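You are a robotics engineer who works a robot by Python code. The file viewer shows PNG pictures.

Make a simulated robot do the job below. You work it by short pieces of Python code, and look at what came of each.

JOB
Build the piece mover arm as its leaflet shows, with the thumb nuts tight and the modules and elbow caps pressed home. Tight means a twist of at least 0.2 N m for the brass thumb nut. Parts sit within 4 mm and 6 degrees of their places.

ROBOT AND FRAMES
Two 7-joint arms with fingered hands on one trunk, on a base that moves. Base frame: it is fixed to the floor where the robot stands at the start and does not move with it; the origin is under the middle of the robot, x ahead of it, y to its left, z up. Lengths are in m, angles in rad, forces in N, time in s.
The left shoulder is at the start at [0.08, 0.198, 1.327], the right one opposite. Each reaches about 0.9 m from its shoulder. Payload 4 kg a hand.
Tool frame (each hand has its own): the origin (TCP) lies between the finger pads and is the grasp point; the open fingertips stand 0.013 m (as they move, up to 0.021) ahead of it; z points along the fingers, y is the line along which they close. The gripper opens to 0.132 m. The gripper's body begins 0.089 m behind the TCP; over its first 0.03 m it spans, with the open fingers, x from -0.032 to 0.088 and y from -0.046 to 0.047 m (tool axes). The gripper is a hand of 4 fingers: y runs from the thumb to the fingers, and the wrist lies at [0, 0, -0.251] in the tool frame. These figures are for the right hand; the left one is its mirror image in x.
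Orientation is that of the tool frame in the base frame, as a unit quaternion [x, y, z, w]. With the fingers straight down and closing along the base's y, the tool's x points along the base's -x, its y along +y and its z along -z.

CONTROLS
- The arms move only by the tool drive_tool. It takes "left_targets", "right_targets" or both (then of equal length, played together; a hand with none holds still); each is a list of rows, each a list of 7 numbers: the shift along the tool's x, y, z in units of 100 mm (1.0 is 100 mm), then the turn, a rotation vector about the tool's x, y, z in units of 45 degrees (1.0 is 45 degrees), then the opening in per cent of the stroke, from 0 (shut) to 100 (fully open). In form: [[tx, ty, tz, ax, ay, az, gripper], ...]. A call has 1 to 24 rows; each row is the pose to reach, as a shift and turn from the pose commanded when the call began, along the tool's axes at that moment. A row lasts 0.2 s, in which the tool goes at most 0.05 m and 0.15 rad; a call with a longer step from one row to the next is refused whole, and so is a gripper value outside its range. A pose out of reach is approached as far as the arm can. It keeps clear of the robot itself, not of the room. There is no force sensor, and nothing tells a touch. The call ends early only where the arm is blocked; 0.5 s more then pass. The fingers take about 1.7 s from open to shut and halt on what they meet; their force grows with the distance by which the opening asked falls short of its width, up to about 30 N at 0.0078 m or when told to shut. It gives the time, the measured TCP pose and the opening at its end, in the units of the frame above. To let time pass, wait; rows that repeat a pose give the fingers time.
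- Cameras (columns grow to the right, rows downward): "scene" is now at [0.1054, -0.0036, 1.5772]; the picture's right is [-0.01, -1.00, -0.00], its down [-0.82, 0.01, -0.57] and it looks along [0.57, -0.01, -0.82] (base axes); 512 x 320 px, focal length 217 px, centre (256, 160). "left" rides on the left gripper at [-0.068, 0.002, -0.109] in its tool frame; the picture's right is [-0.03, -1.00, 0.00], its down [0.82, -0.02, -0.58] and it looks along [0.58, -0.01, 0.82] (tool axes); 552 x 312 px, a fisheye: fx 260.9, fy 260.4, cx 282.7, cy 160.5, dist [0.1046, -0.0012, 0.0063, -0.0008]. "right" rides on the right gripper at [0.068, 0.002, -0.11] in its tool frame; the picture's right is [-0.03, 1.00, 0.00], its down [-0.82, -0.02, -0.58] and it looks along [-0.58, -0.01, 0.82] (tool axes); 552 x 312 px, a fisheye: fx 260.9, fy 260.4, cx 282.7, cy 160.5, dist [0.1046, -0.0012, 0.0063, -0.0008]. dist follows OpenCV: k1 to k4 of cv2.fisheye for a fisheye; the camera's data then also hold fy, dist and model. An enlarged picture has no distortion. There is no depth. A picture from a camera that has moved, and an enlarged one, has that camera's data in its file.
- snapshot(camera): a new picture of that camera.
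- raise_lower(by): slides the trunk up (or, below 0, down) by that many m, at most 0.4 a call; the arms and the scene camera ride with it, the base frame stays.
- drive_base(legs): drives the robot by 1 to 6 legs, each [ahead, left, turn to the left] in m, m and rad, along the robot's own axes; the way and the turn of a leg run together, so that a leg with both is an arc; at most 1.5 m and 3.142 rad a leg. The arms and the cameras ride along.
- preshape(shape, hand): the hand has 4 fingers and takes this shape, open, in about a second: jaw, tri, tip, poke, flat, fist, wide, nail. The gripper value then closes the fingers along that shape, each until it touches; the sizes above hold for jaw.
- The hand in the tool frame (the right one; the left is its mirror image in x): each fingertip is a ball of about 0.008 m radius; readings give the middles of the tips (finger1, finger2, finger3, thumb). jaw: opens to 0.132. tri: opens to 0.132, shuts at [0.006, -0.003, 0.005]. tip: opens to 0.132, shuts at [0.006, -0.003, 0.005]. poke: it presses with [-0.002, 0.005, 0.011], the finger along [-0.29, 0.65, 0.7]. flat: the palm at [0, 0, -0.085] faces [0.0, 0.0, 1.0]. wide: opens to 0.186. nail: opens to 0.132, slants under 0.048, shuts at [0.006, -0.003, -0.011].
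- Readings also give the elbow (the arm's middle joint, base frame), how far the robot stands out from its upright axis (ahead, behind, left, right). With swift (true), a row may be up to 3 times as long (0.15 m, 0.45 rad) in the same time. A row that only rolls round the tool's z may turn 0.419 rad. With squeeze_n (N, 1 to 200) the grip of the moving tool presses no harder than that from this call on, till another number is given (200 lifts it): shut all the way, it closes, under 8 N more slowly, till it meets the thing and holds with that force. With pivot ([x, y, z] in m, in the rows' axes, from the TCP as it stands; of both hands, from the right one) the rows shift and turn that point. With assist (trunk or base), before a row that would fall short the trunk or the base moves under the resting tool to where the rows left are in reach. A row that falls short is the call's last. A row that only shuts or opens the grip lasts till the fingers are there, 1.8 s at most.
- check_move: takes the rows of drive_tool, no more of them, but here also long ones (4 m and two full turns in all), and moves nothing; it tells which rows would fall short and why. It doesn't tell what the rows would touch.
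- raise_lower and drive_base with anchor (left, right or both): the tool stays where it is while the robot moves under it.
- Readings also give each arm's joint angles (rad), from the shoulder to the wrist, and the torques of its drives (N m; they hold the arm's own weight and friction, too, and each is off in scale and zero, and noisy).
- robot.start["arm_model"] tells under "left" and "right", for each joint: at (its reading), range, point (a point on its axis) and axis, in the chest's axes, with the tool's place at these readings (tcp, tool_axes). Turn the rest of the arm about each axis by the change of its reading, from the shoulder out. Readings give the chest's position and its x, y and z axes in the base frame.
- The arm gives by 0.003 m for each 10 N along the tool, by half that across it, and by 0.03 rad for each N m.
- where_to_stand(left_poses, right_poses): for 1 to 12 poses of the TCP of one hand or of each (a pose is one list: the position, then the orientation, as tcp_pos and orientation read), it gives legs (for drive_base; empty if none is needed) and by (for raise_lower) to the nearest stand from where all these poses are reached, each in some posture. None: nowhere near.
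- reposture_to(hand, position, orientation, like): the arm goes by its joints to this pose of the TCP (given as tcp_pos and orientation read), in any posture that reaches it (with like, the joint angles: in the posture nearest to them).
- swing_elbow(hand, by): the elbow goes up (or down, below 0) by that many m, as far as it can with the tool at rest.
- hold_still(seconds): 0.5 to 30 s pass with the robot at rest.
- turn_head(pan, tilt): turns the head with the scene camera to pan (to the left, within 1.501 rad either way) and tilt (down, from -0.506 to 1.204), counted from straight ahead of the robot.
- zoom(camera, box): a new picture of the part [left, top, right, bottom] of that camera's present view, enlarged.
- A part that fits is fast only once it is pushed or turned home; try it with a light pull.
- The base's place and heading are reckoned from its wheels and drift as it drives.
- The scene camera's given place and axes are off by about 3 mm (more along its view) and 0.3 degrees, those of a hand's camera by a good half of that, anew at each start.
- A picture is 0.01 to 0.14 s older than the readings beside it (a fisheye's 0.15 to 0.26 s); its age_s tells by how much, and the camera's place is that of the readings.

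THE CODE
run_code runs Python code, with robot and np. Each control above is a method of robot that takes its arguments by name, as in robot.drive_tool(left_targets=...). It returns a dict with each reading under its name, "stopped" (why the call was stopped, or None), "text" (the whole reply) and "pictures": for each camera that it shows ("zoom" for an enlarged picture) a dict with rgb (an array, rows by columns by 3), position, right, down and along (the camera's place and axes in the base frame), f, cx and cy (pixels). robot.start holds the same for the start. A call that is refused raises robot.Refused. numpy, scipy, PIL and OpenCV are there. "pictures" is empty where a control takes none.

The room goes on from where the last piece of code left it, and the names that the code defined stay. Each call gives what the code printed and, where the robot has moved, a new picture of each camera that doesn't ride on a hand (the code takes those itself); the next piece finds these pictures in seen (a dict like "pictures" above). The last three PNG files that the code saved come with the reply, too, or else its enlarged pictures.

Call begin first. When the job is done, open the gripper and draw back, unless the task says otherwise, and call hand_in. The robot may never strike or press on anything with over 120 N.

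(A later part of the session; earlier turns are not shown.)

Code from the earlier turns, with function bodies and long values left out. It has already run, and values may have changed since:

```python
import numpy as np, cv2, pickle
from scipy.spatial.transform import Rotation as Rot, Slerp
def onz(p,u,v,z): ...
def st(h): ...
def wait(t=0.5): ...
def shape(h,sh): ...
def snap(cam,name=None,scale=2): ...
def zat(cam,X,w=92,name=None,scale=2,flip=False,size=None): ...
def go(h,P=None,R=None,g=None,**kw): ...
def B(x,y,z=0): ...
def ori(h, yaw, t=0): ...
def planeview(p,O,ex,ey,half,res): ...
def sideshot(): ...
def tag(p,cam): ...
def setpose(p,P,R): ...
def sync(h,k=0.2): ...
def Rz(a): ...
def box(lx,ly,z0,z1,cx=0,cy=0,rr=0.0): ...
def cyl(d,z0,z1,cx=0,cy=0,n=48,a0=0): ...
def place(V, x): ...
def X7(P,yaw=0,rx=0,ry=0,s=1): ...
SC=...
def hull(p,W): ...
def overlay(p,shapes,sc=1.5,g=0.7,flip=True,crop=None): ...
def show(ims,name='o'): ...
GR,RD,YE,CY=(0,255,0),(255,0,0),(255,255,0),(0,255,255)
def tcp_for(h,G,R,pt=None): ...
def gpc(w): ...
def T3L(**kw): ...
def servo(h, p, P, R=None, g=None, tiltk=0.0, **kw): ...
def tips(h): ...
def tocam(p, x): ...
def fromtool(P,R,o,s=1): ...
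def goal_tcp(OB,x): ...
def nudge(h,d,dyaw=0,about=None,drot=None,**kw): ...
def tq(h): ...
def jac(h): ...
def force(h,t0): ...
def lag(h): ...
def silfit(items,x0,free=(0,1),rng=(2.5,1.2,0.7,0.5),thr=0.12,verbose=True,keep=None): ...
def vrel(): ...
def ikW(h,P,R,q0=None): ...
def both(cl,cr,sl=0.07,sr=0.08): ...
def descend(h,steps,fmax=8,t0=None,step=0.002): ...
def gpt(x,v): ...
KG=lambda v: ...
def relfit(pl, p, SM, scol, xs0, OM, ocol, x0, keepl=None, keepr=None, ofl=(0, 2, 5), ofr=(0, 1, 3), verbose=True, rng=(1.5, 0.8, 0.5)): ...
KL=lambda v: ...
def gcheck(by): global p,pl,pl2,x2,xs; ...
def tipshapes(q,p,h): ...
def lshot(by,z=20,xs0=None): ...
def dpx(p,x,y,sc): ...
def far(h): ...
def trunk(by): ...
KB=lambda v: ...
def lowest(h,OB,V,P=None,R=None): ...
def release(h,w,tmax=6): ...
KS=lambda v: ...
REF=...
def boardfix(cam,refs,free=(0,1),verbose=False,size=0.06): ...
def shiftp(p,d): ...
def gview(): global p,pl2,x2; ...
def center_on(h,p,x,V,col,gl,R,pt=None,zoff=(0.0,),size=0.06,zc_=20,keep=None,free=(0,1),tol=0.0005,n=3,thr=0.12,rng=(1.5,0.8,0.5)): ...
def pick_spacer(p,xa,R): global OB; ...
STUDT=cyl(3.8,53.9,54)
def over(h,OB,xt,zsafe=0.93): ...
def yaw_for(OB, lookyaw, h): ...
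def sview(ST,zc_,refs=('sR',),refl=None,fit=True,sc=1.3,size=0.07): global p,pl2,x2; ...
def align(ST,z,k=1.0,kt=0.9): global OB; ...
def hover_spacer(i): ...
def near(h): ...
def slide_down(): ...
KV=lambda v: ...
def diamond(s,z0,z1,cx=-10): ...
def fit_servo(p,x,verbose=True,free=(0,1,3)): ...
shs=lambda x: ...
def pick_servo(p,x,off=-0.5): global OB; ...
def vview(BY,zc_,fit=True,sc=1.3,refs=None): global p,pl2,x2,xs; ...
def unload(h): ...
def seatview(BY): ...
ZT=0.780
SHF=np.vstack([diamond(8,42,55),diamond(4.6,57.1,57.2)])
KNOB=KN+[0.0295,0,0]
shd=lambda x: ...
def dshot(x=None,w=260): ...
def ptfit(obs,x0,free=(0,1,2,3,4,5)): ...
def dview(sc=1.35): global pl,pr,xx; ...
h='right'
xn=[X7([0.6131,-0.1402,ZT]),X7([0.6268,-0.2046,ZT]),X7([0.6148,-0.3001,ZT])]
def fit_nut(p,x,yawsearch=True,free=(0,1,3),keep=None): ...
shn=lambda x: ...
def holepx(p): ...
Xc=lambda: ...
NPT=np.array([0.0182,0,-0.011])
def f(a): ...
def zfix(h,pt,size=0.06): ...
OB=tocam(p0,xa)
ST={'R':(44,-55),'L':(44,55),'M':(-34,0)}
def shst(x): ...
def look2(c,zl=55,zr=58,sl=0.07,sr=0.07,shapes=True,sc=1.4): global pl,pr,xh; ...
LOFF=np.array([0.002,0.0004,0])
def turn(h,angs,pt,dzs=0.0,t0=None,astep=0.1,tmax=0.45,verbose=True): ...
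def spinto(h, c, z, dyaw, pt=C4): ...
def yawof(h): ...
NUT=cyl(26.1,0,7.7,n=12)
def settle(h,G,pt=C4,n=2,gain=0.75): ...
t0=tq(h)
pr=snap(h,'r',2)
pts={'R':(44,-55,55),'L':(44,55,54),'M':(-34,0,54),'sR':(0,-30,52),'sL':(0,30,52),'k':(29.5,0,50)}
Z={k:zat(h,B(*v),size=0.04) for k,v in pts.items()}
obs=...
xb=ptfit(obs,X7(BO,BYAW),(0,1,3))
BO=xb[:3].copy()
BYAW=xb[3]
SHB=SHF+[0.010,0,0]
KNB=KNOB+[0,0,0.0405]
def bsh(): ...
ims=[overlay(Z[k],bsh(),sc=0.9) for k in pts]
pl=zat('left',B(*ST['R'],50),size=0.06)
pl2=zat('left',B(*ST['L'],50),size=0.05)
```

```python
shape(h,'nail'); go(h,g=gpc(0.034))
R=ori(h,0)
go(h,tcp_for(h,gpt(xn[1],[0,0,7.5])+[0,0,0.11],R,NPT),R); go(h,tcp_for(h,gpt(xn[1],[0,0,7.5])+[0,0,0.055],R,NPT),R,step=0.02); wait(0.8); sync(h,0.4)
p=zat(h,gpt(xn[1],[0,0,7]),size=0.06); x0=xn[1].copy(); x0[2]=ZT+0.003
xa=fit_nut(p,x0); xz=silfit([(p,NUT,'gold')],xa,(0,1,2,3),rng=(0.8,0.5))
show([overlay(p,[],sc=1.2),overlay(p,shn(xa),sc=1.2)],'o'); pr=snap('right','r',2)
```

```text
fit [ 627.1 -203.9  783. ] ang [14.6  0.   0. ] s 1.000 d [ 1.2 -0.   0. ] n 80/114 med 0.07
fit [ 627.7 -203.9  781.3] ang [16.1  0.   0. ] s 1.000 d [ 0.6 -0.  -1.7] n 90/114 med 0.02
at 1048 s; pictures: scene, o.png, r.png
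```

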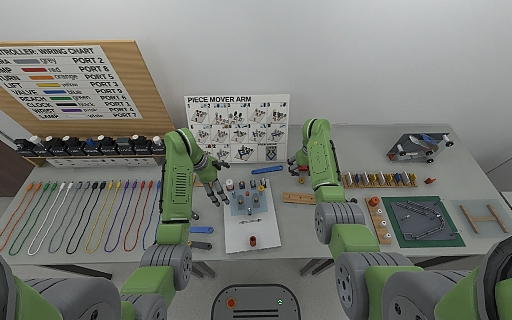

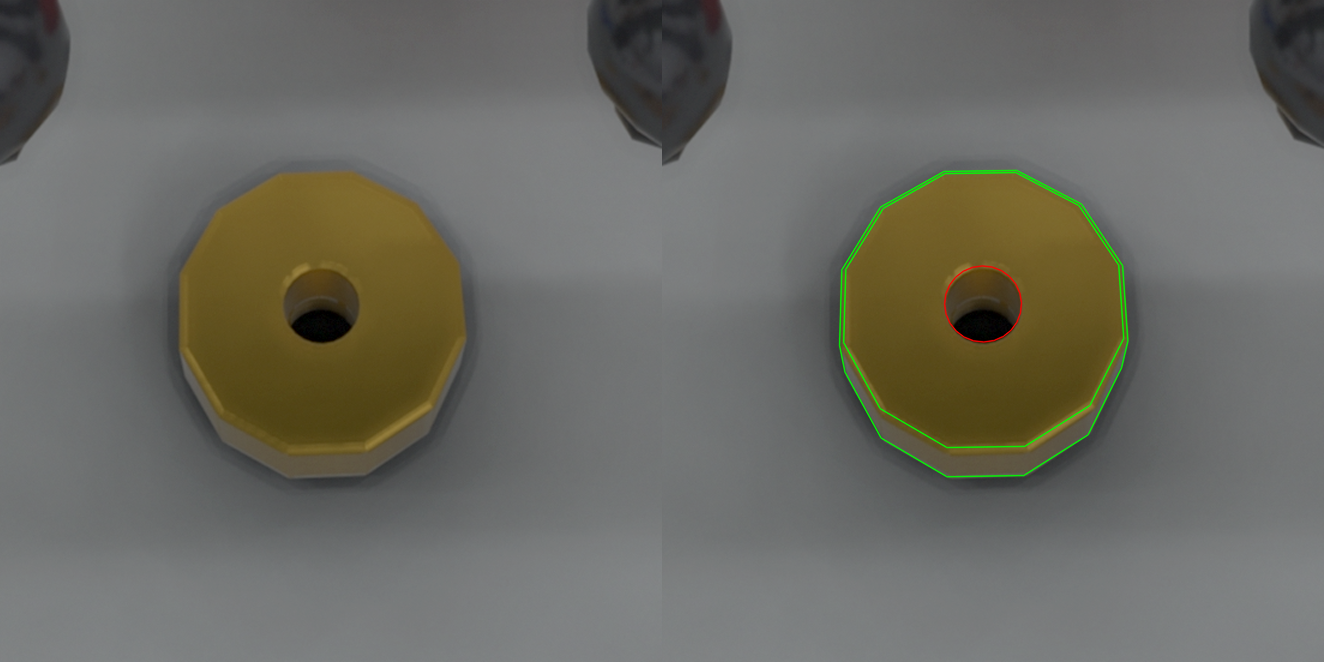

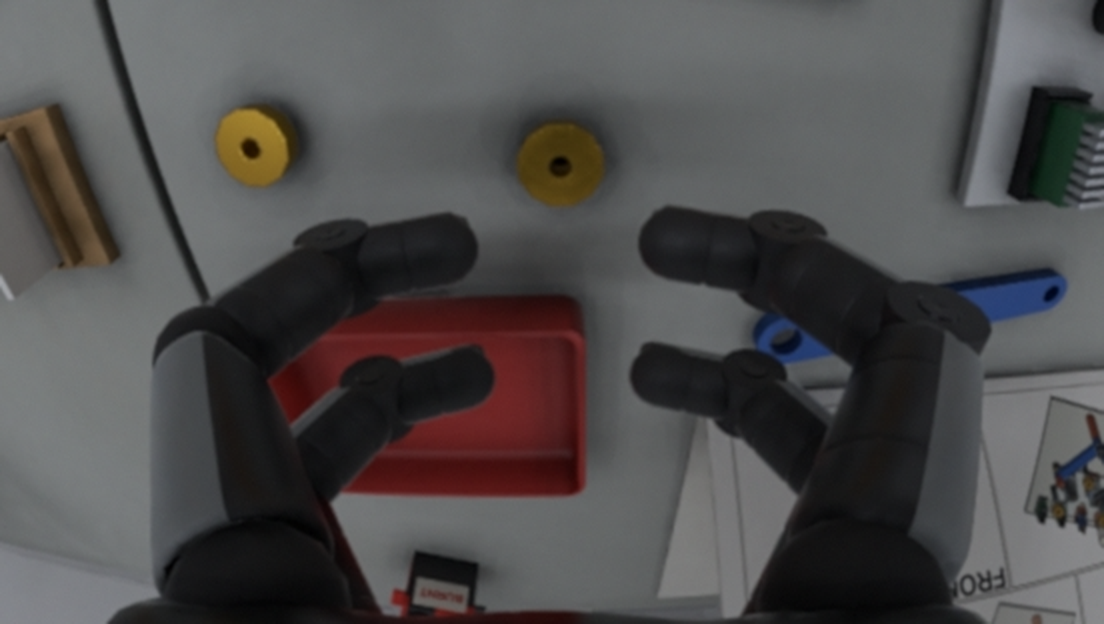

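```python
print('tray near edge',onz(pr,280,148,ZT),onz(pr,200,149,ZT))
def picknut(h,p,xa,lookyaw=None):
    global OB,t0
    ly=((xa[3]-15+15)%30)-15 if lookyaw is None else lookyaw
    R=ori(h,ly); G=lambda dz: np.r_[xa[:2],ZT+0.0074+dz]
    servo(h,p,tcp_for(h,G(0.018),R,NPT),R,step=0.01); wait(0.7)
    p=zat(h,gpt(xa,[0,0,5]),size=0.06); xa=fit_nut(p,xa,yawsearch=False); t0=tq(h)
    servo(h,p,tcp_for(h,G(0.0035),R,NPT),R,step=0.005); wait(0.7)
    for i in range(3):
        p=zat(h,gpt(xa,[0,0,5]),size=0.06); xa=fit_nut(p,xa,yawsearch=False); e=tcp_for(h,G(0.003),R,NPT)-p['P']; print('err',(e*1000).round(1))
        if np.abs(e[:2]).max()<0.0006: break
        nudge(h,[0.7*e[0],0.7*e[1],0],step=0.002); wait(0.5)
    t0=tq(h); descend(h,[-0.001]*7,fmax=1.5,t0=t0)
    nudge(h,[0,0,0.0007],step=0.002); wait(0.5)
    go(h,g=0,squeeze_n=12); wait(1.5); print(tips(h),force(h,t0).round(1))
    p=zat(h,gpt(xa,[0,0,5]),size=0.06); xa=fit_nut(p,xa,yawsearch=False); OB=tocam(p,xa); print('in hand',(OB[0]*1000).round(1))
    return p,xa
xa[2]=ZT+0.002; xa=fit_nut(p,xa,yawsearch=False)
p,xa=picknut(h,p,xa)
show([overlay(p,[],sc=1.2),overlay(p,shn(xa),sc=1.2)],'o')
```

```text
tray near edge [ 0.6787 -0.2055  0.78  ] [ 0.678  -0.2645  0.78  ]
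fit [ 627.4 -203.9  782. ] ang [16.1  0.   0. ] s 1.000 d [ 1.1 -0.   0. ] n 90/114 med 0.06
fit [ 628.3 -204.8  782. ] ang [14.9  0.   0. ] s 1.000 d [0.1 0.  0. ] n 50/107 med 0.12
fit [ 626.9 -203.9  782. ] ang [15.5  0.   0. ] s 1.000 d [-0.1  0.   0. ] n 90/107 med 0.09
err [-2.3  0.5 -1.2]
fit [ 626.5 -204.5  782. ] ang [16.  0.  0.] s 1.000 d [ 1.6 -0.1  0. ] n 91/107 med 0.07
err [-0.1 -0.6 -1.7]
fit [ 626.5 -204.   782. ] ang [16.  0.  0.] s 1.000 d [-0.1  0.   0. ] n 92/107 med 0.08
err [-0.4  0.5 -0.6]
z -8.7 lag [1.4 0.5 0.2] F [-0.2 -0.   0.7]
z -8.4 lag [1.2 1.1 1.5] F [-0.1  0.   0.2]
z -9.9 lag [2.6 0.6 1. ] F [-0.1  0.   0.3]
z -11.9 lag [ 2.3  0.6 -0. ] F [-0.4 -0.4 -1. ]
z -11.3 lag [ 2.2 -0.1  1.6] F [ 0.7  0.2 -3.5]
[[17.8, 17.6, -11.3], [-17.5, 6.5, -12.1], [-18.0, -5.7, -12.1], [17.8, -17.0, -11.3]] [ 0.2  1.6 -3. ]
fit [ 625.4 -204.3  782. ] ang [13.7  0.   0. ] s 1.000 d [ 1.7 -0.1  0. ] n 71/107 med 0.08
in hand [20.   0.2 -5.8]
at 1063 s; pictures: scene, o.png
```

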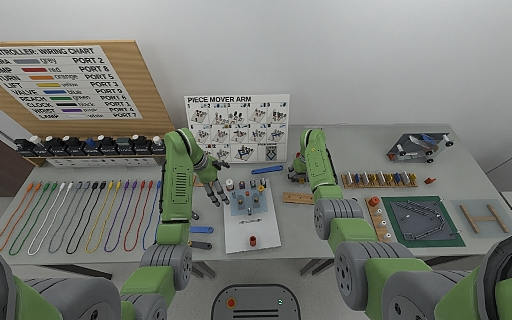

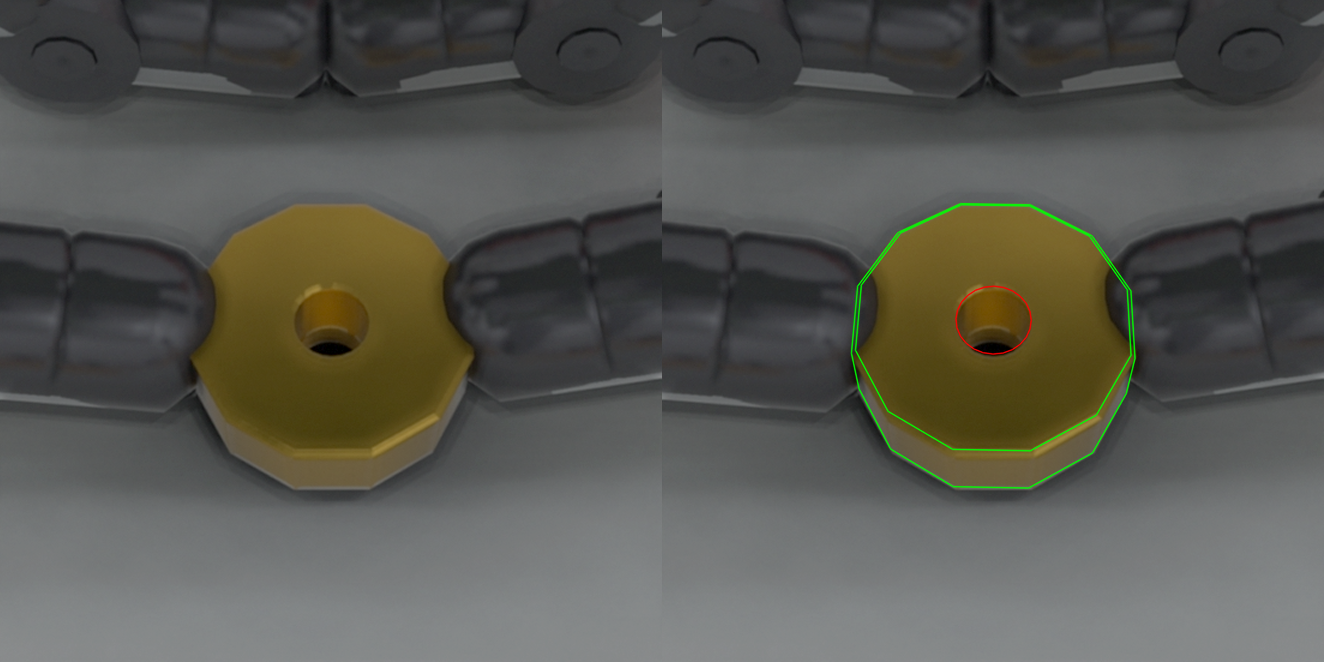

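```python
nudge(h,[0,0,0.006],step=0.002); wait(0.5); pa=zfix(h,[0.019,0,-0.009])
nudge(h,[0,0,0.10],step=0.015)
R=ori(h,-80); G=np.array([0.555,-0.05,0.965])
go(h,tcp_for(h,G,R,NPT),R,step=0.03); wait(0.8); sync(h,0.4); st(h)
pb=zfix(h,[0.019,0,-0.009]); pl=zat('left',G,size=0.05); print(pl['position'])
xh=fromtool(pb['P'],pb['R'],OB)
show([overlay(pa,[],sc=0.9),overlay(pb,[],sc=0.9),overlay(shiftp(pl,LOFF),[],sc=1.3)],'o')
```

```text
right t=1070.2 [ 0.56   -0.0668  0.9532] z [-0.0028  0.0029 -1.    ] yaw -80.1 w 0.0094 q [-0.293 -0.01   0.831  1.201  1.984  2.714  2.103]
[0.55   0.2202 0.9816]
at 1070 s; pictures: scene, o.png
```

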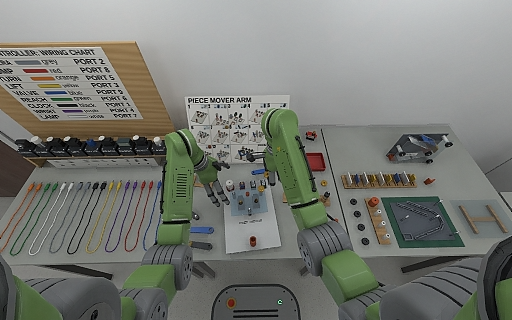

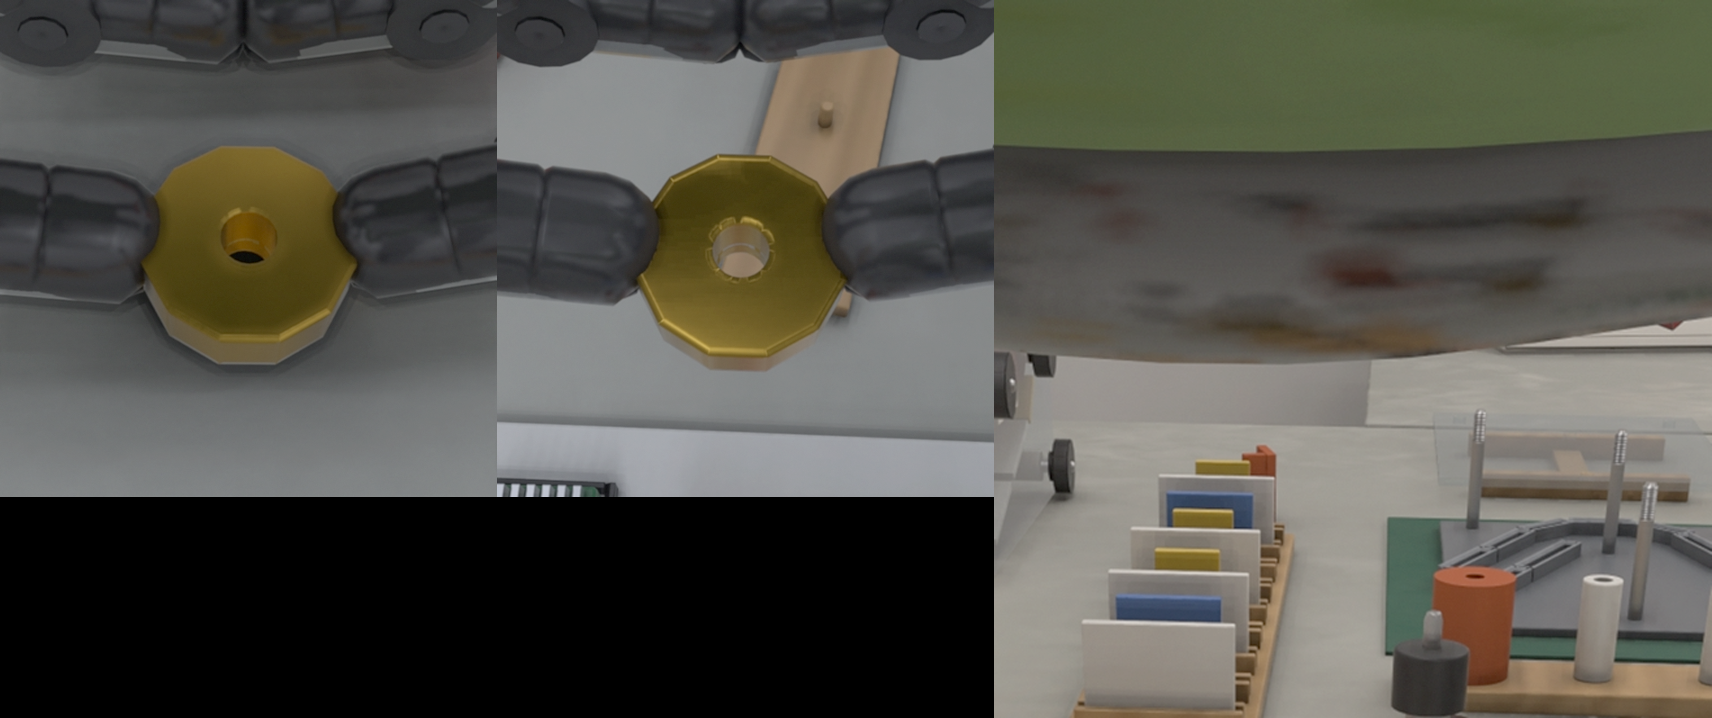

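```python
R=ori(h,-80,-25); G=np.array([0.555,-0.05,0.92])
go(h,tcp_for(h,G,R,NPT),R,step=0.03); wait(0.5)
pl=zat('left',G,size=0.05); pb=zfix(h,[0.019,0,-0.009])
R=ori(h,0); G=np.array([0.622,-0.195,0.90])
go(h,tcp_for(h,G,R,NPT),R,step=0.04,astep=0.145); G[2]=ZT+0.0074+0.008
go(h,tcp_for(h,G,R,NPT),R,step=0.02); wait(0.5); pc=zfix(h,[0.019,0,-0.009]); st(h)
show([overlay(pb,[],sc=0.9),overlay(pc,[],sc=0.9),overlay(shiftp(pl,LOFF),[],sc=1.3)],'o')
```

```text
right t=1076.9 [ 0.6403 -0.195   0.7849] z [-0.0024 -0.0038 -1.    ] yaw 0.1 w 0.0094 q [0.    0.382 0.302 0.796 2.583 1.784 1.014]
at 1077 s; pictures: scene, o.png
```

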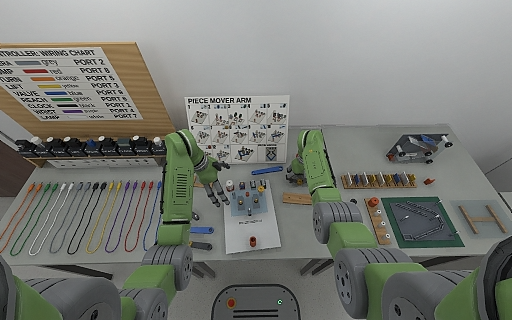

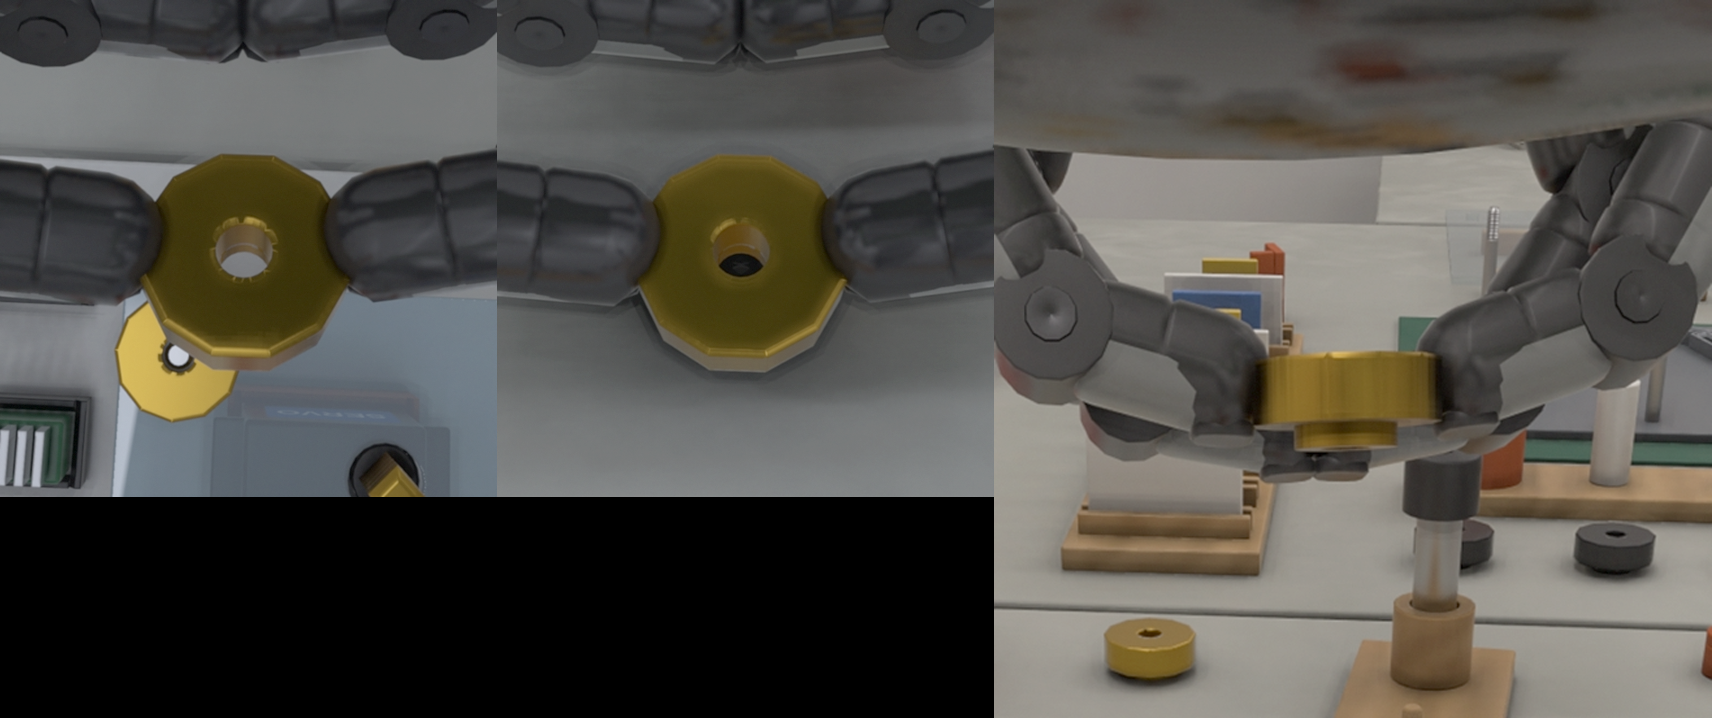

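```python
t0=tq(h); descend(h,[-0.002]*3+[-0.001]*4,fmax=2.0,t0=t0)
nudge(h,[0,0,0.001],step=0.002); release(h,0.034)
nudge(h,[0,0,0.008],step=0.004); wait(0.6)
NUT=cyl(26.0,3.2,11.6,n=12); NUTT=cyl(25.2,12,12.01,n=12); NUTH=cyl(6.7,12,12.01,n=24)
def fit_nut(p,x,yawsearch=True,free=(0,1,3),keep=None):
    x=silfit([(p,cyl(25.6,3.2,11.6),'gold')],x,(0,1),verbose=False,keep=keep)
    if yawsearch:
        sI=cv2.GaussianBlur(SC['gold'](np.asarray(p['rgb']).astype(np.float32)).astype(np.float32),(0,0),1.0); best=[]
        for a in range(0,30,2):
            y=x.copy(); y[3]=a; uv,idx=hull(p,place(NUT,y)); m=np.zeros(sI.shape,np.uint8); cv2.fillPoly(m,[np.round((uv[idx]-0.5)*16).astype(np.int32)],255,cv2.LINE_AA,4)
            best.append((np.sum(m/255.*(sI-0.4)),a))
        x[3]=max(best)[1]
    return silfit([(p,NUT,'gold')],x,free,rng=(0.8,0.5),keep=keep)
xa=X7([0.620,-0.195,ZT],15); p=zat(h,gpt(xa,[0,0,8]),size=0.06); xa=fit_nut(p,xa); xz=silfit([(p,NUT,'gold')],xa,(0,1,2,3),rng=(0.8,0.5))
show([overlay(p,[],sc=1.2),overlay(p,shn(xa),sc=1.2)],'o')
```

```text
z -5.3 lag [ 0.9 -1.8  0.3] F [ 0.2 -0.1 -0.4]
z -7.1 lag [ 1.  -1.4  0.5] F [ 0.5  0.1 -0.6]
z -9.8 lag [ 0.6 -1.2 -0.2] F [ 0.1  0.1 -1. ]
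z -9.3 lag [ 1.  -0.7  1.3] F [ 0.4  0.2 -2. ]
released after 0 [[18.5, 24.7, -11.4], [-17.7, 25.2, -10.6], [-17.7, -25.7, -11.2], [18.7, -24.6, -11.1]]
fit [ 618.9 -195.3  780. ] ang [11.8  0.   0. ] s 1.000 d [0.1 0.  0. ] n 56/107 med 0.05
fit [ 620.7 -195.4  777.1] ang [11.8  0.   0. ] s 1.000 d [ 1.8 -0.1 -2.9] n 85/107 med 0.05
at 1086 s; pictures: scene, o.png
```

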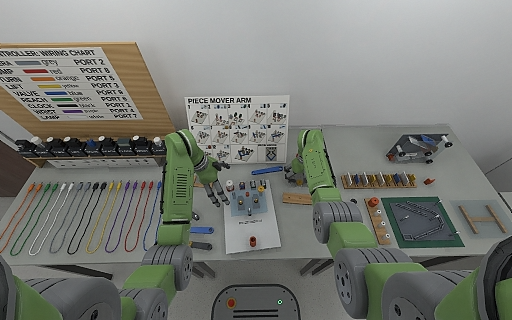

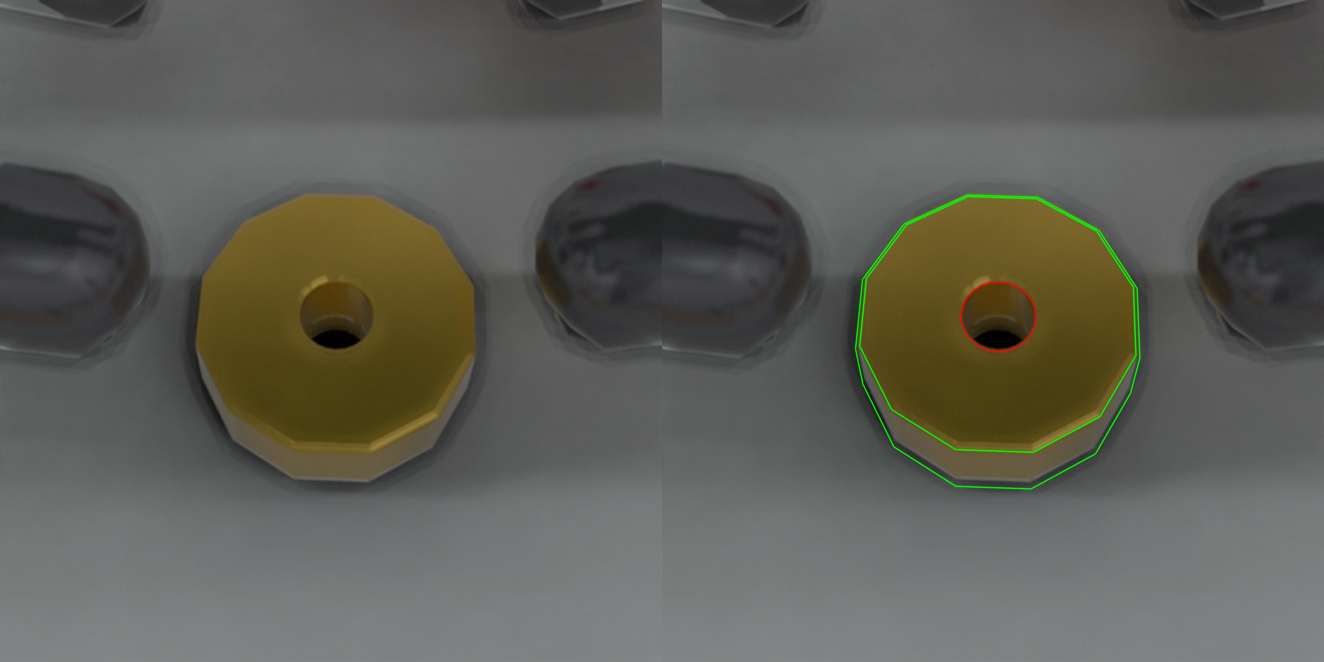

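```python
NUT=cyl(25.5,3.2,11.4,n=12); NUTT=cyl(24.7,11.8,11.81,n=12); NUTH=cyl(6.6,11.8,11.81,n=24)
xa=fit_nut(p,xa)
def picknut(h,p,xa,lookyaw=None,first=0.018):
    global OB,t0
    ly=((xa[3]-15+15)%30)-15 if lookyaw is None else lookyaw
    R=ori(h,ly); G=lambda dz: np.r_[xa[:2],ZT+0.0074+dz]
    if first:
        servo(h,p,tcp_for(h,G(first),R,NPT),R,step=0.01); wait(0.7)
        p=zat(h,gpt(xa,[0,0,8]),size=0.06); xa=fit_nut(p,xa,yawsearch=False)
    servo(h,p,tcp_for(h,G(0.002),R,NPT),R,step=0.005); wait(0.7)
    t0=tq(h); descend(h,[-0.001]*7,fmax=1.2,t0=t0)
    nudge(h,[0,0,0.0010],step=0.002); wait(0.5)
    for i in range(4):
        p=zat(h,gpt(xa,[0,0,8]),size=0.06); xa=fit_nut(p,xa,yawsearch=False); e=tcp_for(h,G(0),R,NPT)-p['P']; print('err',(e*1000).round(1))
        if np.abs(e[:2]).max()<0.0006 or i==3: break
        nudge(h,[0.7*e[0],0.7*e[1],0],step=0.002); wait(0.5)
    go(h,g=0,squeeze_n=14); wait(1.5); print(tips(h),force(h,t0).round(1))
    p=zat(h,gpt(xa,[0,0,8]),size=0.06); xa=fit_nut(p,xa,yawsearch=False); OB=tocam(p,xa); print('in hand',(OB[0]*1000).round(1))
    return p,xa
p,xa=picknut(h,p,xa,first=0)
show([overlay(p,[],sc=1.2),overlay(p,shn(xa),sc=1.2)],'o')
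```

```text
fit [ 619.5 -195.3  780. ] ang [12.3  0.   0. ] s 1.000 d [-0.5 -0.1  0. ] n 87/107 med 0.10
z -10.3 lag [-0.6  0.5  0.4] F [ 0.2  0.1 -0.1]
z -10.2 lag [ 0.9 -1.8  1.5] F [-0.   0.1  0.1]
z -11.0 lag [0.9 0.1 1.7] F [ 0.2  0.5 -1.5]
fit [ 619.4 -195.4  780. ] ang [13.  0.  0.] s 1.000 d [-0.6  0.1  0. ] n 92/107 med 0.12
err [ 0.2  0.3 -0.7]
[[17.7, 18.2, -11.8], [-17.5, 5.6, -12.0], [-18.1, -5.1, -11.4], [18.4, -17.0, -11.3]] [-0.   0.4 -0.4]
fit [ 619.2 -195.4  780. ] ang [11.4  0.   0. ] s 1.000 d [-0.3 -0.7  0. ] n 71/107 med 0.13
in hand [18.2  0.4 -2.8]
at 1094 s; pictures: scene, o.png
```

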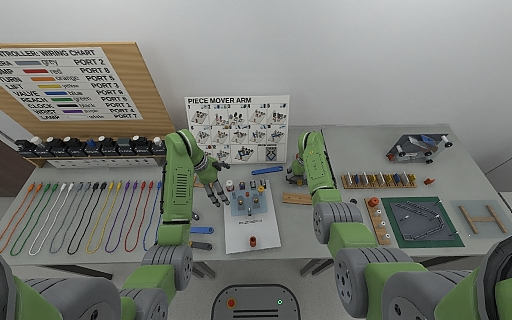

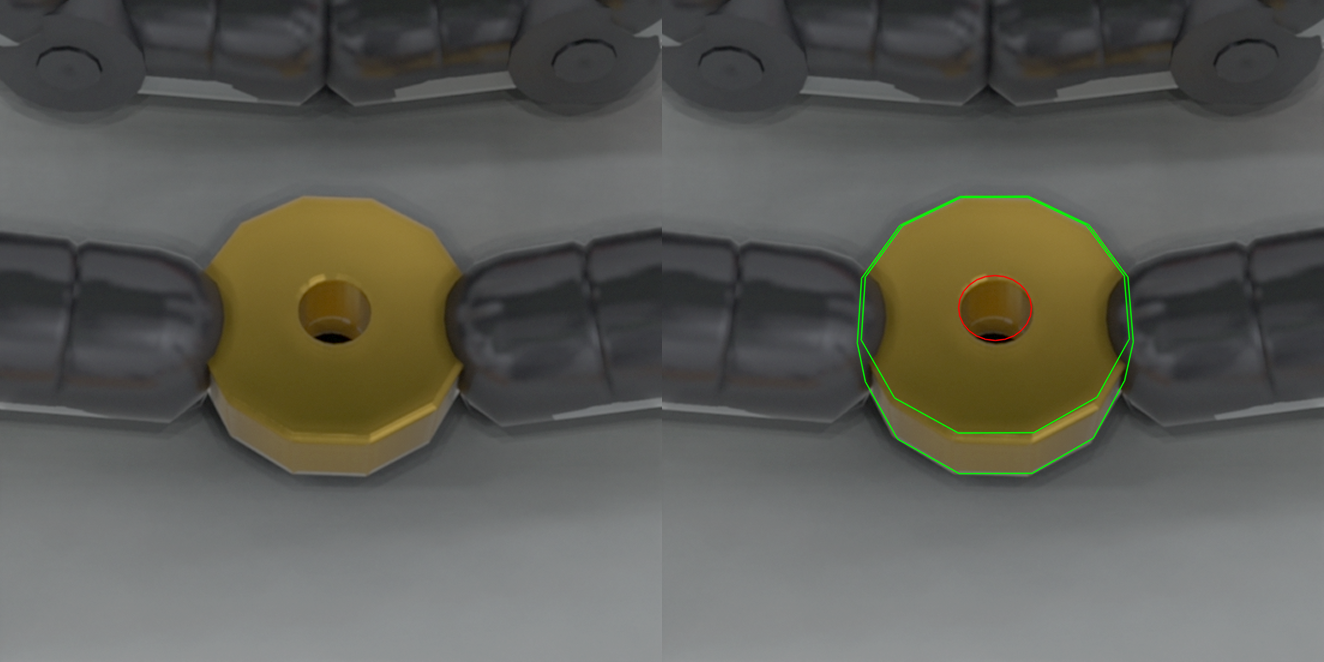

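```python
def fingerpts(shape,b):
    # points on one finger: (u,v,w) mm from the ball centre's level, v outward
    J=(16.5,12.5) if shape=='jaw' else (22,8); M=(J[0]+14,J[1]+32) if shape=='jaw' else (J[0]+17,J[1]+30)
    pts=[]
    dirs=[(np.cos(e)*np.cos(a),np.cos(e)*np.sin(a),np.sin(e)) for e in np.radians([-90,-60,-30,0,30]) for a in np.radians(np.arange(0,360,30))]
    dirs=np.array(dirs)
    for t in np.linspace(0,1,5): pts.append(np.array([0,b+J[0]*t,J[1]*t])+dirs*8.5)
    for t in np.linspace(0.15,1,6): pts.append(np.array([0,b+J[0]+(M[0]-J[0])*t,J[1]+(M[1]-J[1])*t])+dirs*9)
    a=np.radians(np.arange(0,360,20))
    for u in(-9,0,9): pts.append(np.c_[np.full(len(a),u),b+J[0]+8*np.cos(a),J[1]+8*np.sin(a)])
    if shape=='jaw': pts.append(np.array([[u,b+v,-9.6+max(0,v)*0.6] for u in(-5,5) for v in(-3,0,4,8)]))
    return np.vstack(pts)
def handpts(shape,bg,bi):
    out=[]
    for u0,b in((0,bg),(36.4,bi)):
        f=fingerpts(shape,b)
        for s in(1,-1): out.append(f*[1,s,1]+[u0,0,0])
    return np.vstack(out)
OBS={'sR':(0,-30,5.7,57.2),'sL':(0,30,5.7,57.2),'knob':(29.5,0,7.4,56.5),'pump':(88,68,13,52),'noz':(88,68,2.5,59),'vn':(88,18,4,41),'nR':(44,-55,13,55.5),'nL':(44,55,13,55.5),'nM':(-34,0,13,55.5)}
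def clear(H,c,zb,az,tilt,skip):
    Pn=(Rz(az)*Rot.from_euler('y',-tilt,degrees=True)).apply(H)+[c[0],c[1],zb]; best=(99,'')
    for k,(x,y,r,top) in OBS.items():
        if k==skip: continue
        dr=np.hypot(Pn[:,0]-x,Pn[:,1]-y)-r; dz=Pn[:,2]-top
        d=np.where((dr>0)&(dz>0),np.hypot(dr,dz),np.maximum(dr,dz)).min(); best=min(best,(d,k))
    return best
for k in ST:
  for sh_,zb in(('jaw',50.3),('nail',48.5)):
    Hc=handpts(sh_,17,5.5); Ho=handpts(sh_,24,24)
    for tilt in(0,15,25):
        s=''
        for az in range(-180,180,10):
            c=clear(Hc,ST[k],zb,az,tilt,'n'+k)[0]; o=clear(Ho,ST[k],zb,az,tilt,'n'+k)[0]
            s+=('O' if (o>1.5 and c>1.5) else 'c' if c>1.5 else '.')+(' ' if az%90==80 else '')
        print(k,sh_.ljust(4),'%2d'%tilt,s)
print('           -180      -90       0         90')
```

```text
R jaw   0 ..ccOcccO OOOOOOOOO OOOOccc.. cc....... 
R jaw  15 ccccOcccc OOOOOOOOO cOOOccccc Occcccc.c 
R jaw  25 OcOcOOccc OOOOOOOOO cOOOcccOO OOcOOOOOO 
R nail  0 ...cO...O OOOOOOOOO c..cc.... c........ 
R nail 15 ...cO.... OOOOOOOOO ..cc....c cc...cc.. 
R nail 25 cc..O.... OOOOOOOOO ..cc....O OcccOOOOO 
L jaw   0 ........c c...cc... .......cc c...cOcc. 
L jaw  15 cc.ccccc. ...ccccc. .....cccO c....Occc 
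L jaw  25 OOOOOOOc. ...cccccc cOOOcccOO c....OcOc 
L nail  0 ......... ......... ......... .....Oc.. 
L nail 15 ...cc.... ......... ......... .....Oc.. 
L nail 25 cOOOOOcc. ......cc. .OOOOccc. ........c 
M jaw   0 OOO....Oc ......... ......... .cO....OO 
M jaw  15 OOO...cOO cc......c cc......c cOOc...OO 
M jaw  25 OOO...cOO cc...cOOc ccOOc...c cOOc...OO 
M nail  0 OOO....O. ......... ......... ..O....OO 
M nail 15 OOO....O. ......... ......... ..O....OO 
M nail 25 OOO....Oc cc.....cc ccc.....c ccO....OO 
           -180      -90       0         90
at 1094 s; pictures: none, as the robot has not moved
```

```python
def table(k,sh_,zb,tilt,azs,bo=23.5):
    Hc=handpts(sh_,17,5.5); Ho=handpts(sh_,bo,bo)
    print(k,sh_,zb,tilt,' | '.join('%d: %.0f%s %.0f%s'%((az,)+clear(Hc,ST[k],zb,az,tilt,'n'+k)+clear(Ho,ST[k],zb,az,tilt,'n'+k)) for az in azs))
table('L','nail',52,0,range(120,175,5))
table('M','nail',52,0,range(150,215,10))
table('L','jaw',50.5,0,range(115,175,5))
table('L','jaw',50.5,12,range(115,185,5))
table('L','jaw',50.5,25,range(-10,105,10))
table('M','jaw',50.5,0,range(135,230,5))
Hw=handpts('jaw',8,8)-[18.2,0,0]; Hwo=handpts('jaw',14,14)-[18.2,0,0]
for k in ST: print(k,'cage',[ '%.0f/%.0f'%(clear(Hw,ST[k],50.5,az,0,'n'+k)[0],clear(Hwo,ST[k],50.5,az,0,'n'+k)[0]) for az in range(0,180,10)])
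```

```text
L nail 52 0 120: -1sL -5sL | 125: -1sL -3sL | 130: -1sL -4sL | 135: 0sL -1sL | 140: 3sL 3sL | 145: 5knob 0sL | 150: 3knob -4sL | 155: 1sL -4sL | 160: -1sL -5sL | 165: -2sL -5sL | 170: -5sL -5sL
M nail 52 0 150: -0sL -0sL | 160: 7sL 7sL | 170: 14sL 14sL | 180: 19sL 20sL | 190: 14sR 14sR | 200: 7sR 7sR | 210: -0sR -0sR
L jaw 50.5 0 115: 1pump -2pump | 120: 2pump -1noz | 125: 3pump 0pump | 130: 3pump 0sL | 135: 3pump 1sL | 140: 5pump 3sL | 145: 7pump 0sL | 150: 9knob -2sL | 155: 7sL -2sL | 160: 4sL -5sL | 165: 2sL -5sL | 170: 1sL -5sL
L jaw 50.5 12 115: 0pump -2pump | 120: 1noz -2noz | 125: 1pump -1pump | 130: 1pump 0pump | 135: 1pump 1pump | 140: 3pump 3pump | 145: 6pump 4sL | 150: 7knob 2knob | 155: 8knob 2sL | 160: 9knob -1sL | 165: 7sL -2sL | 170: 6sL -3sL | 175: 4sL -4sL | 180: 4sL -4sL
L jaw 50.5 25 -10: 5pump 0noz | 0: 3pump 0knob | 10: 2noz 4knob | 20: 2noz 9pump | 30: 3noz 4pump | 40: 4pump 0noz | 50: 7pump -0noz | 60: 9pump 1noz | 70: 10pump 3pump | 80: 7pump 4pump | 90: 3pump 1pump | 100: 1pump -2pump
M jaw 50.5 0 135: 1sL -2sL | 140: 1sL -2sL | 145: 1sL -2sL | 150: 1sL -0sL | 155: 4sL 3sL | 160: 7sL 7sL | 165: 10sL 10sL | 170: 14sL 14sL | 175: 17sL 17sL | 180: 19sL 20sL | 185: 17sR 17sR | 190: 14sR 14sR | 195: 10sR 10sR | 200: 7sR 7sR | 205: 4sR 3sR | 210: 1sR -0sR | 215: 1sR -2sR | 220: 1sR -2sR | 225: 1sR -2sR
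R cage ['11/10', '6/6', '4/1', '7/2', '10/4', '9/4', '9/6', '12/7', '10/4', '7/2', '4/1', '6/6', '11/11', '15/15', '12/12', '9/6', '9/4', '13/8']
L cage ['5/4', '6/8', '7/4', '5/5', '4/3', '2/1', '2/0', '2/-1', '4/0', '5/1', '6/3', '7/4', '5/3', '4/0', '2/-0', '1/0', '1/0', '3/2']
M cage ['1/1', '1/-2', '3/0', '6/2', '8/3', '10/6', '7/2', '5/1', '3/-0', '0/-2', '3/-0', '5/1', '7/2', '10/6', '8/3', '6/2', '3/0', '1/-2']
at 1094 s; pictures: none, as the robot has not moved
```

```python
nudge(h,[0,0,0.006],step=0.002); wait(0.5); pa=zfix(h,[0.018,0,-0.011])
nudge(h,[0,0,0.11],step=0.015)
go('left',[0.475,0.15,0.905],ori('left',-90+BYAW,20),step=0.03)
spinto(h,ST['M'],115,180+BYAW-yawof(h),pt=OB[0]); sync(h,0.4); sync('left',0.4)
spinto(h,ST['M'],54+35,0,pt=OB[0]); st(h)
pb=zfix(h,[0.018,0,-0.011]); show([overlay(pa,[],sc=1.0),overlay(pb,[],sc=1.0)],'o2')
LOFF=np.array([0.001,0.0004,0])
look2(ST['M'],72,65,0.09,0.08)
```

```text
right t=1106.3 [0.4628 0.0166 0.8755] z [-0.0001 -0.002  -1.    ] yaw -174.0 w 0.0085 q [-0.585 -0.403  1.175  0.958  2.391  2.152 -1.838]
held [-33.7  -0.8  89.9] [-160.3    0.     0.3]
at 1106 s; pictures: scene, o2.png, o.png
```

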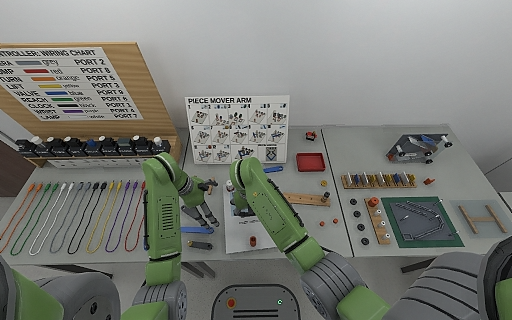

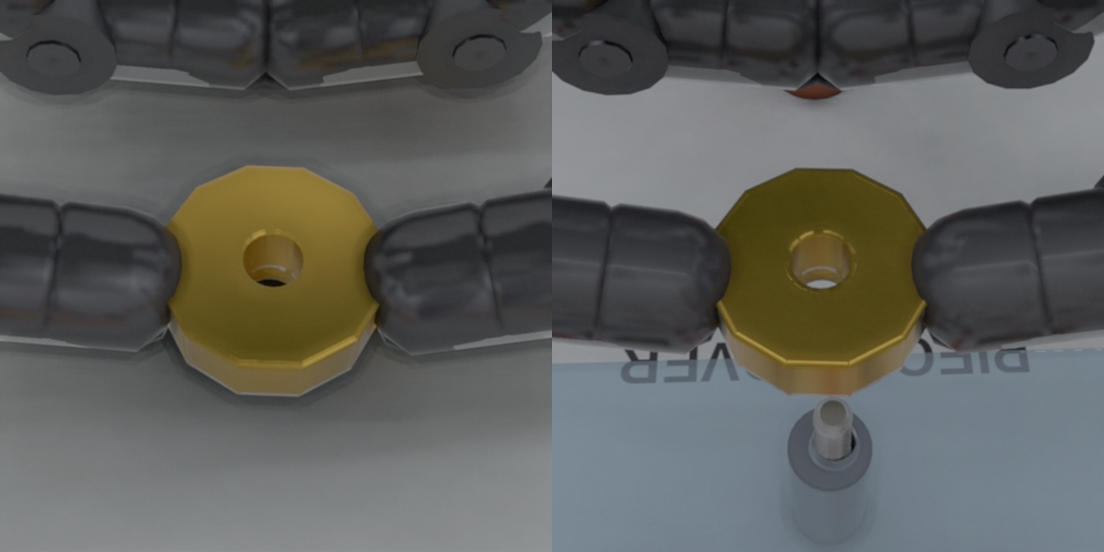

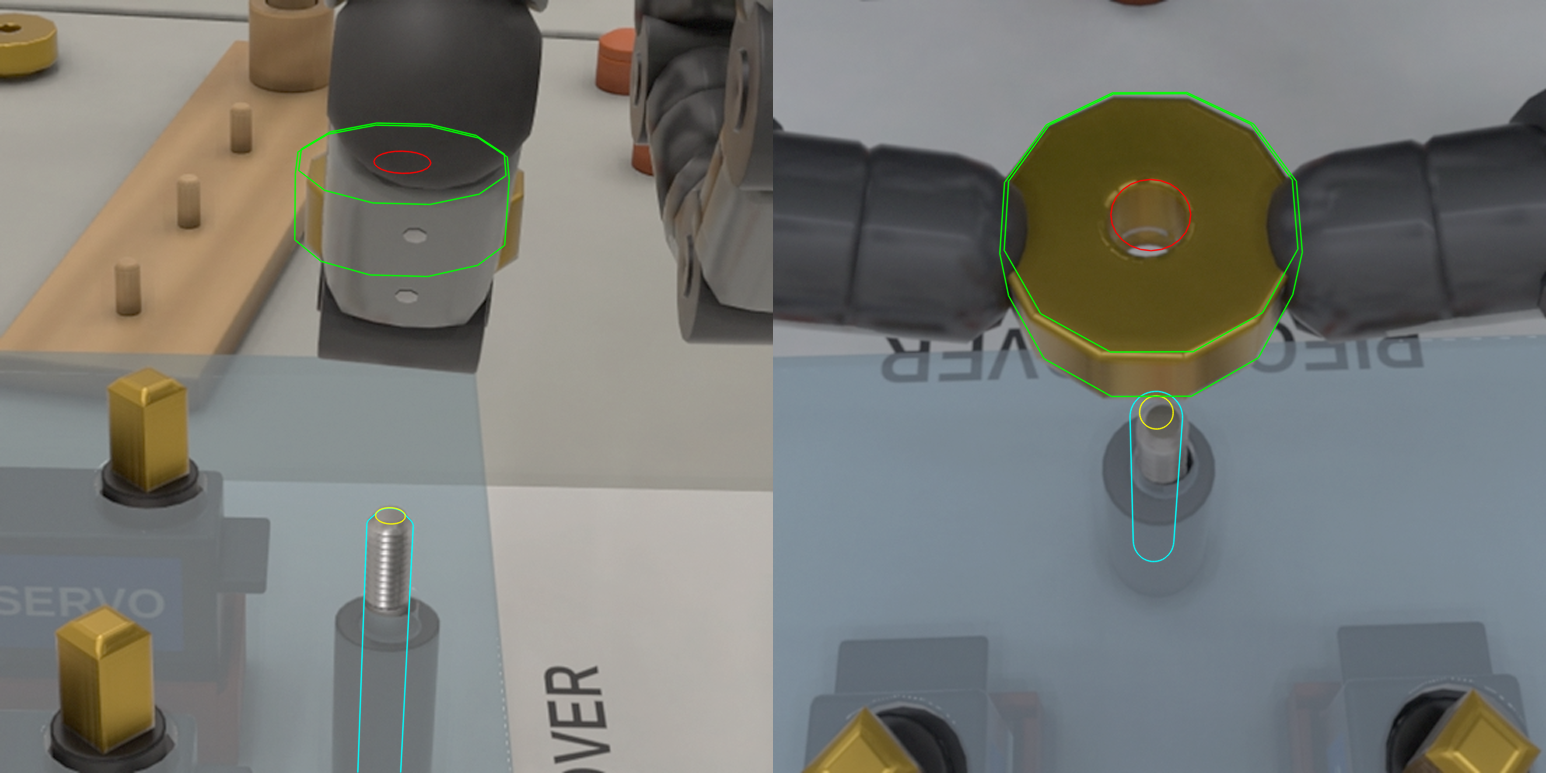

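```python
nudge(h,[0.0008,0.0012,-0.033],step=0.008); wait(0.8)
look2(ST['M'])
```

```text
held [-33.3   0.8  56.9] [-160.2   -0.     0.2]
at 1108 s; pictures: scene, o.png
```

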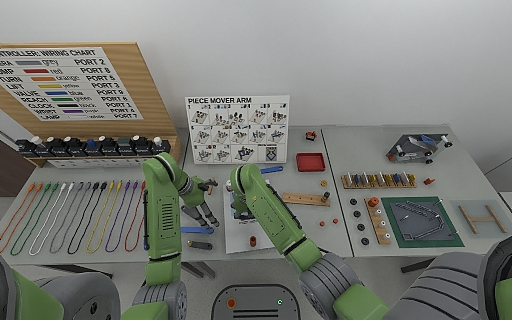

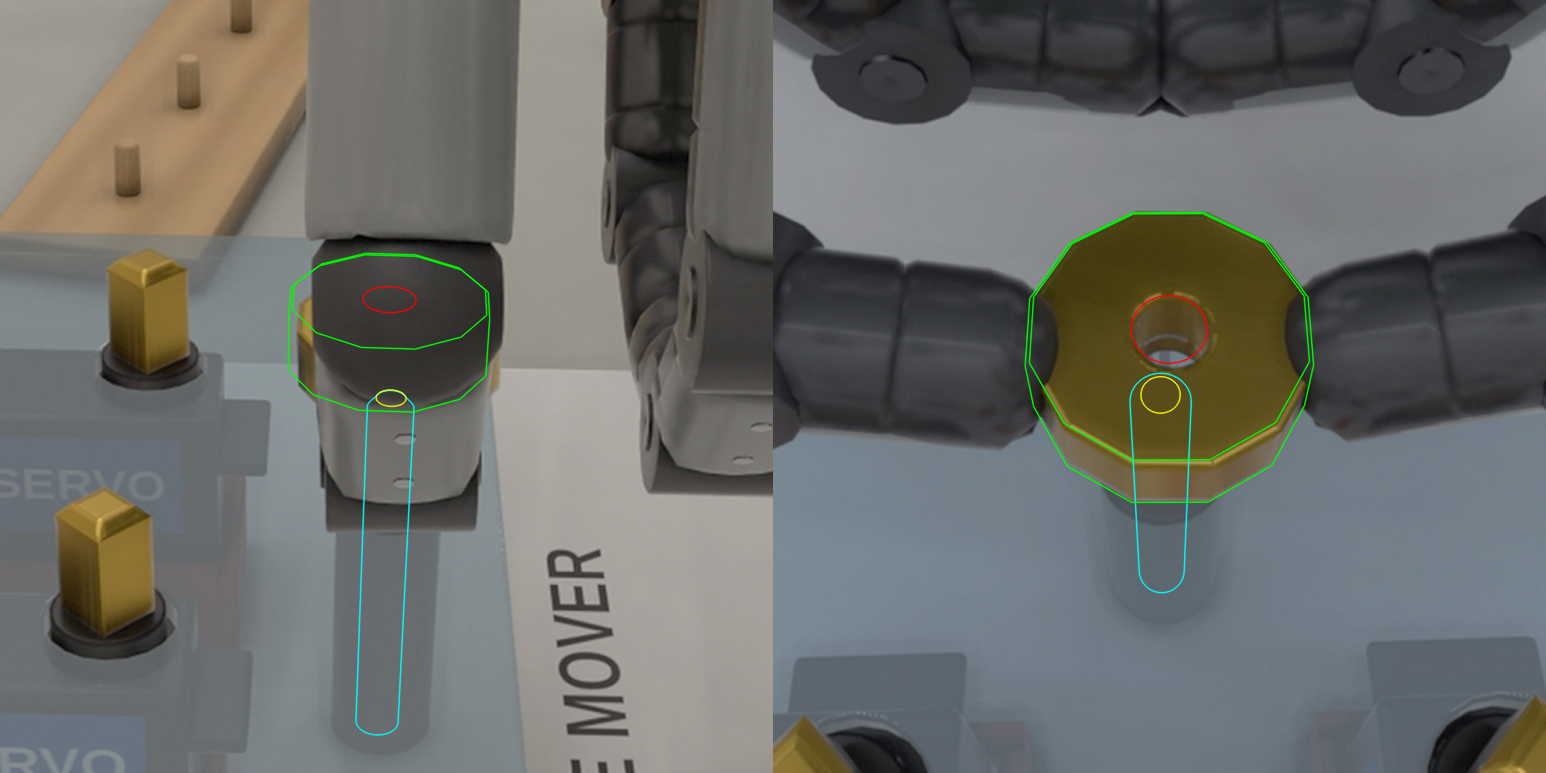

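```python
nudge(h,[0.0005,-0.0003,0],step=0.002); wait(0.6)
t0=tq(h)
descend(h,[-0.001]*3+[-0.0015]*10,fmax=3.0,t0=t0)
look2(ST['M'],48,50)
```

```text
z 52.3 lag [ 0.4 -0.4  0.1] F [ 0.  -0.5  0.1]
z 51.7 lag [-0.5 -0.6  0.5] F [-0.1 -0.1  0.3]
z 51.6 lag [-0.9 -0.7  1.4] F [ 0.1 -0.1  0.1]
z 50.0 lag [-0.9  0.5  1.3] F [ 0.  -0.1  0.3]
z 47.8 lag [0.2 0.5 0.6] F [ 0.3 -0.2  0.5]
z 47.8 lag [-0.6 -0.   2.1] F [ 0.2 -1.2  0.6]
z 45.9 lag [-0.2 -0.3  1.7] F [ 0.3 -0.2  0.2]
z 44.2 lag [ 0.  -0.5  1.5] F [ 0.7 -1.9  0.5]
z 43.6 lag [-0.5  0.7  2.4] F [ 1.3 -2.5 -1.6]
z 43.4 lag [-0.6  0.6  3.7] F [ 0.7 -4.2 -1.2]
z 42.2 lag [ 0.4 -0.1  4. ] F [ 1.1 -2.1 -4.2]
held [-32.    0.   45.6] [-160.2   -0.    -0. ]
at 1121 s; pictures: scene, o.png
```

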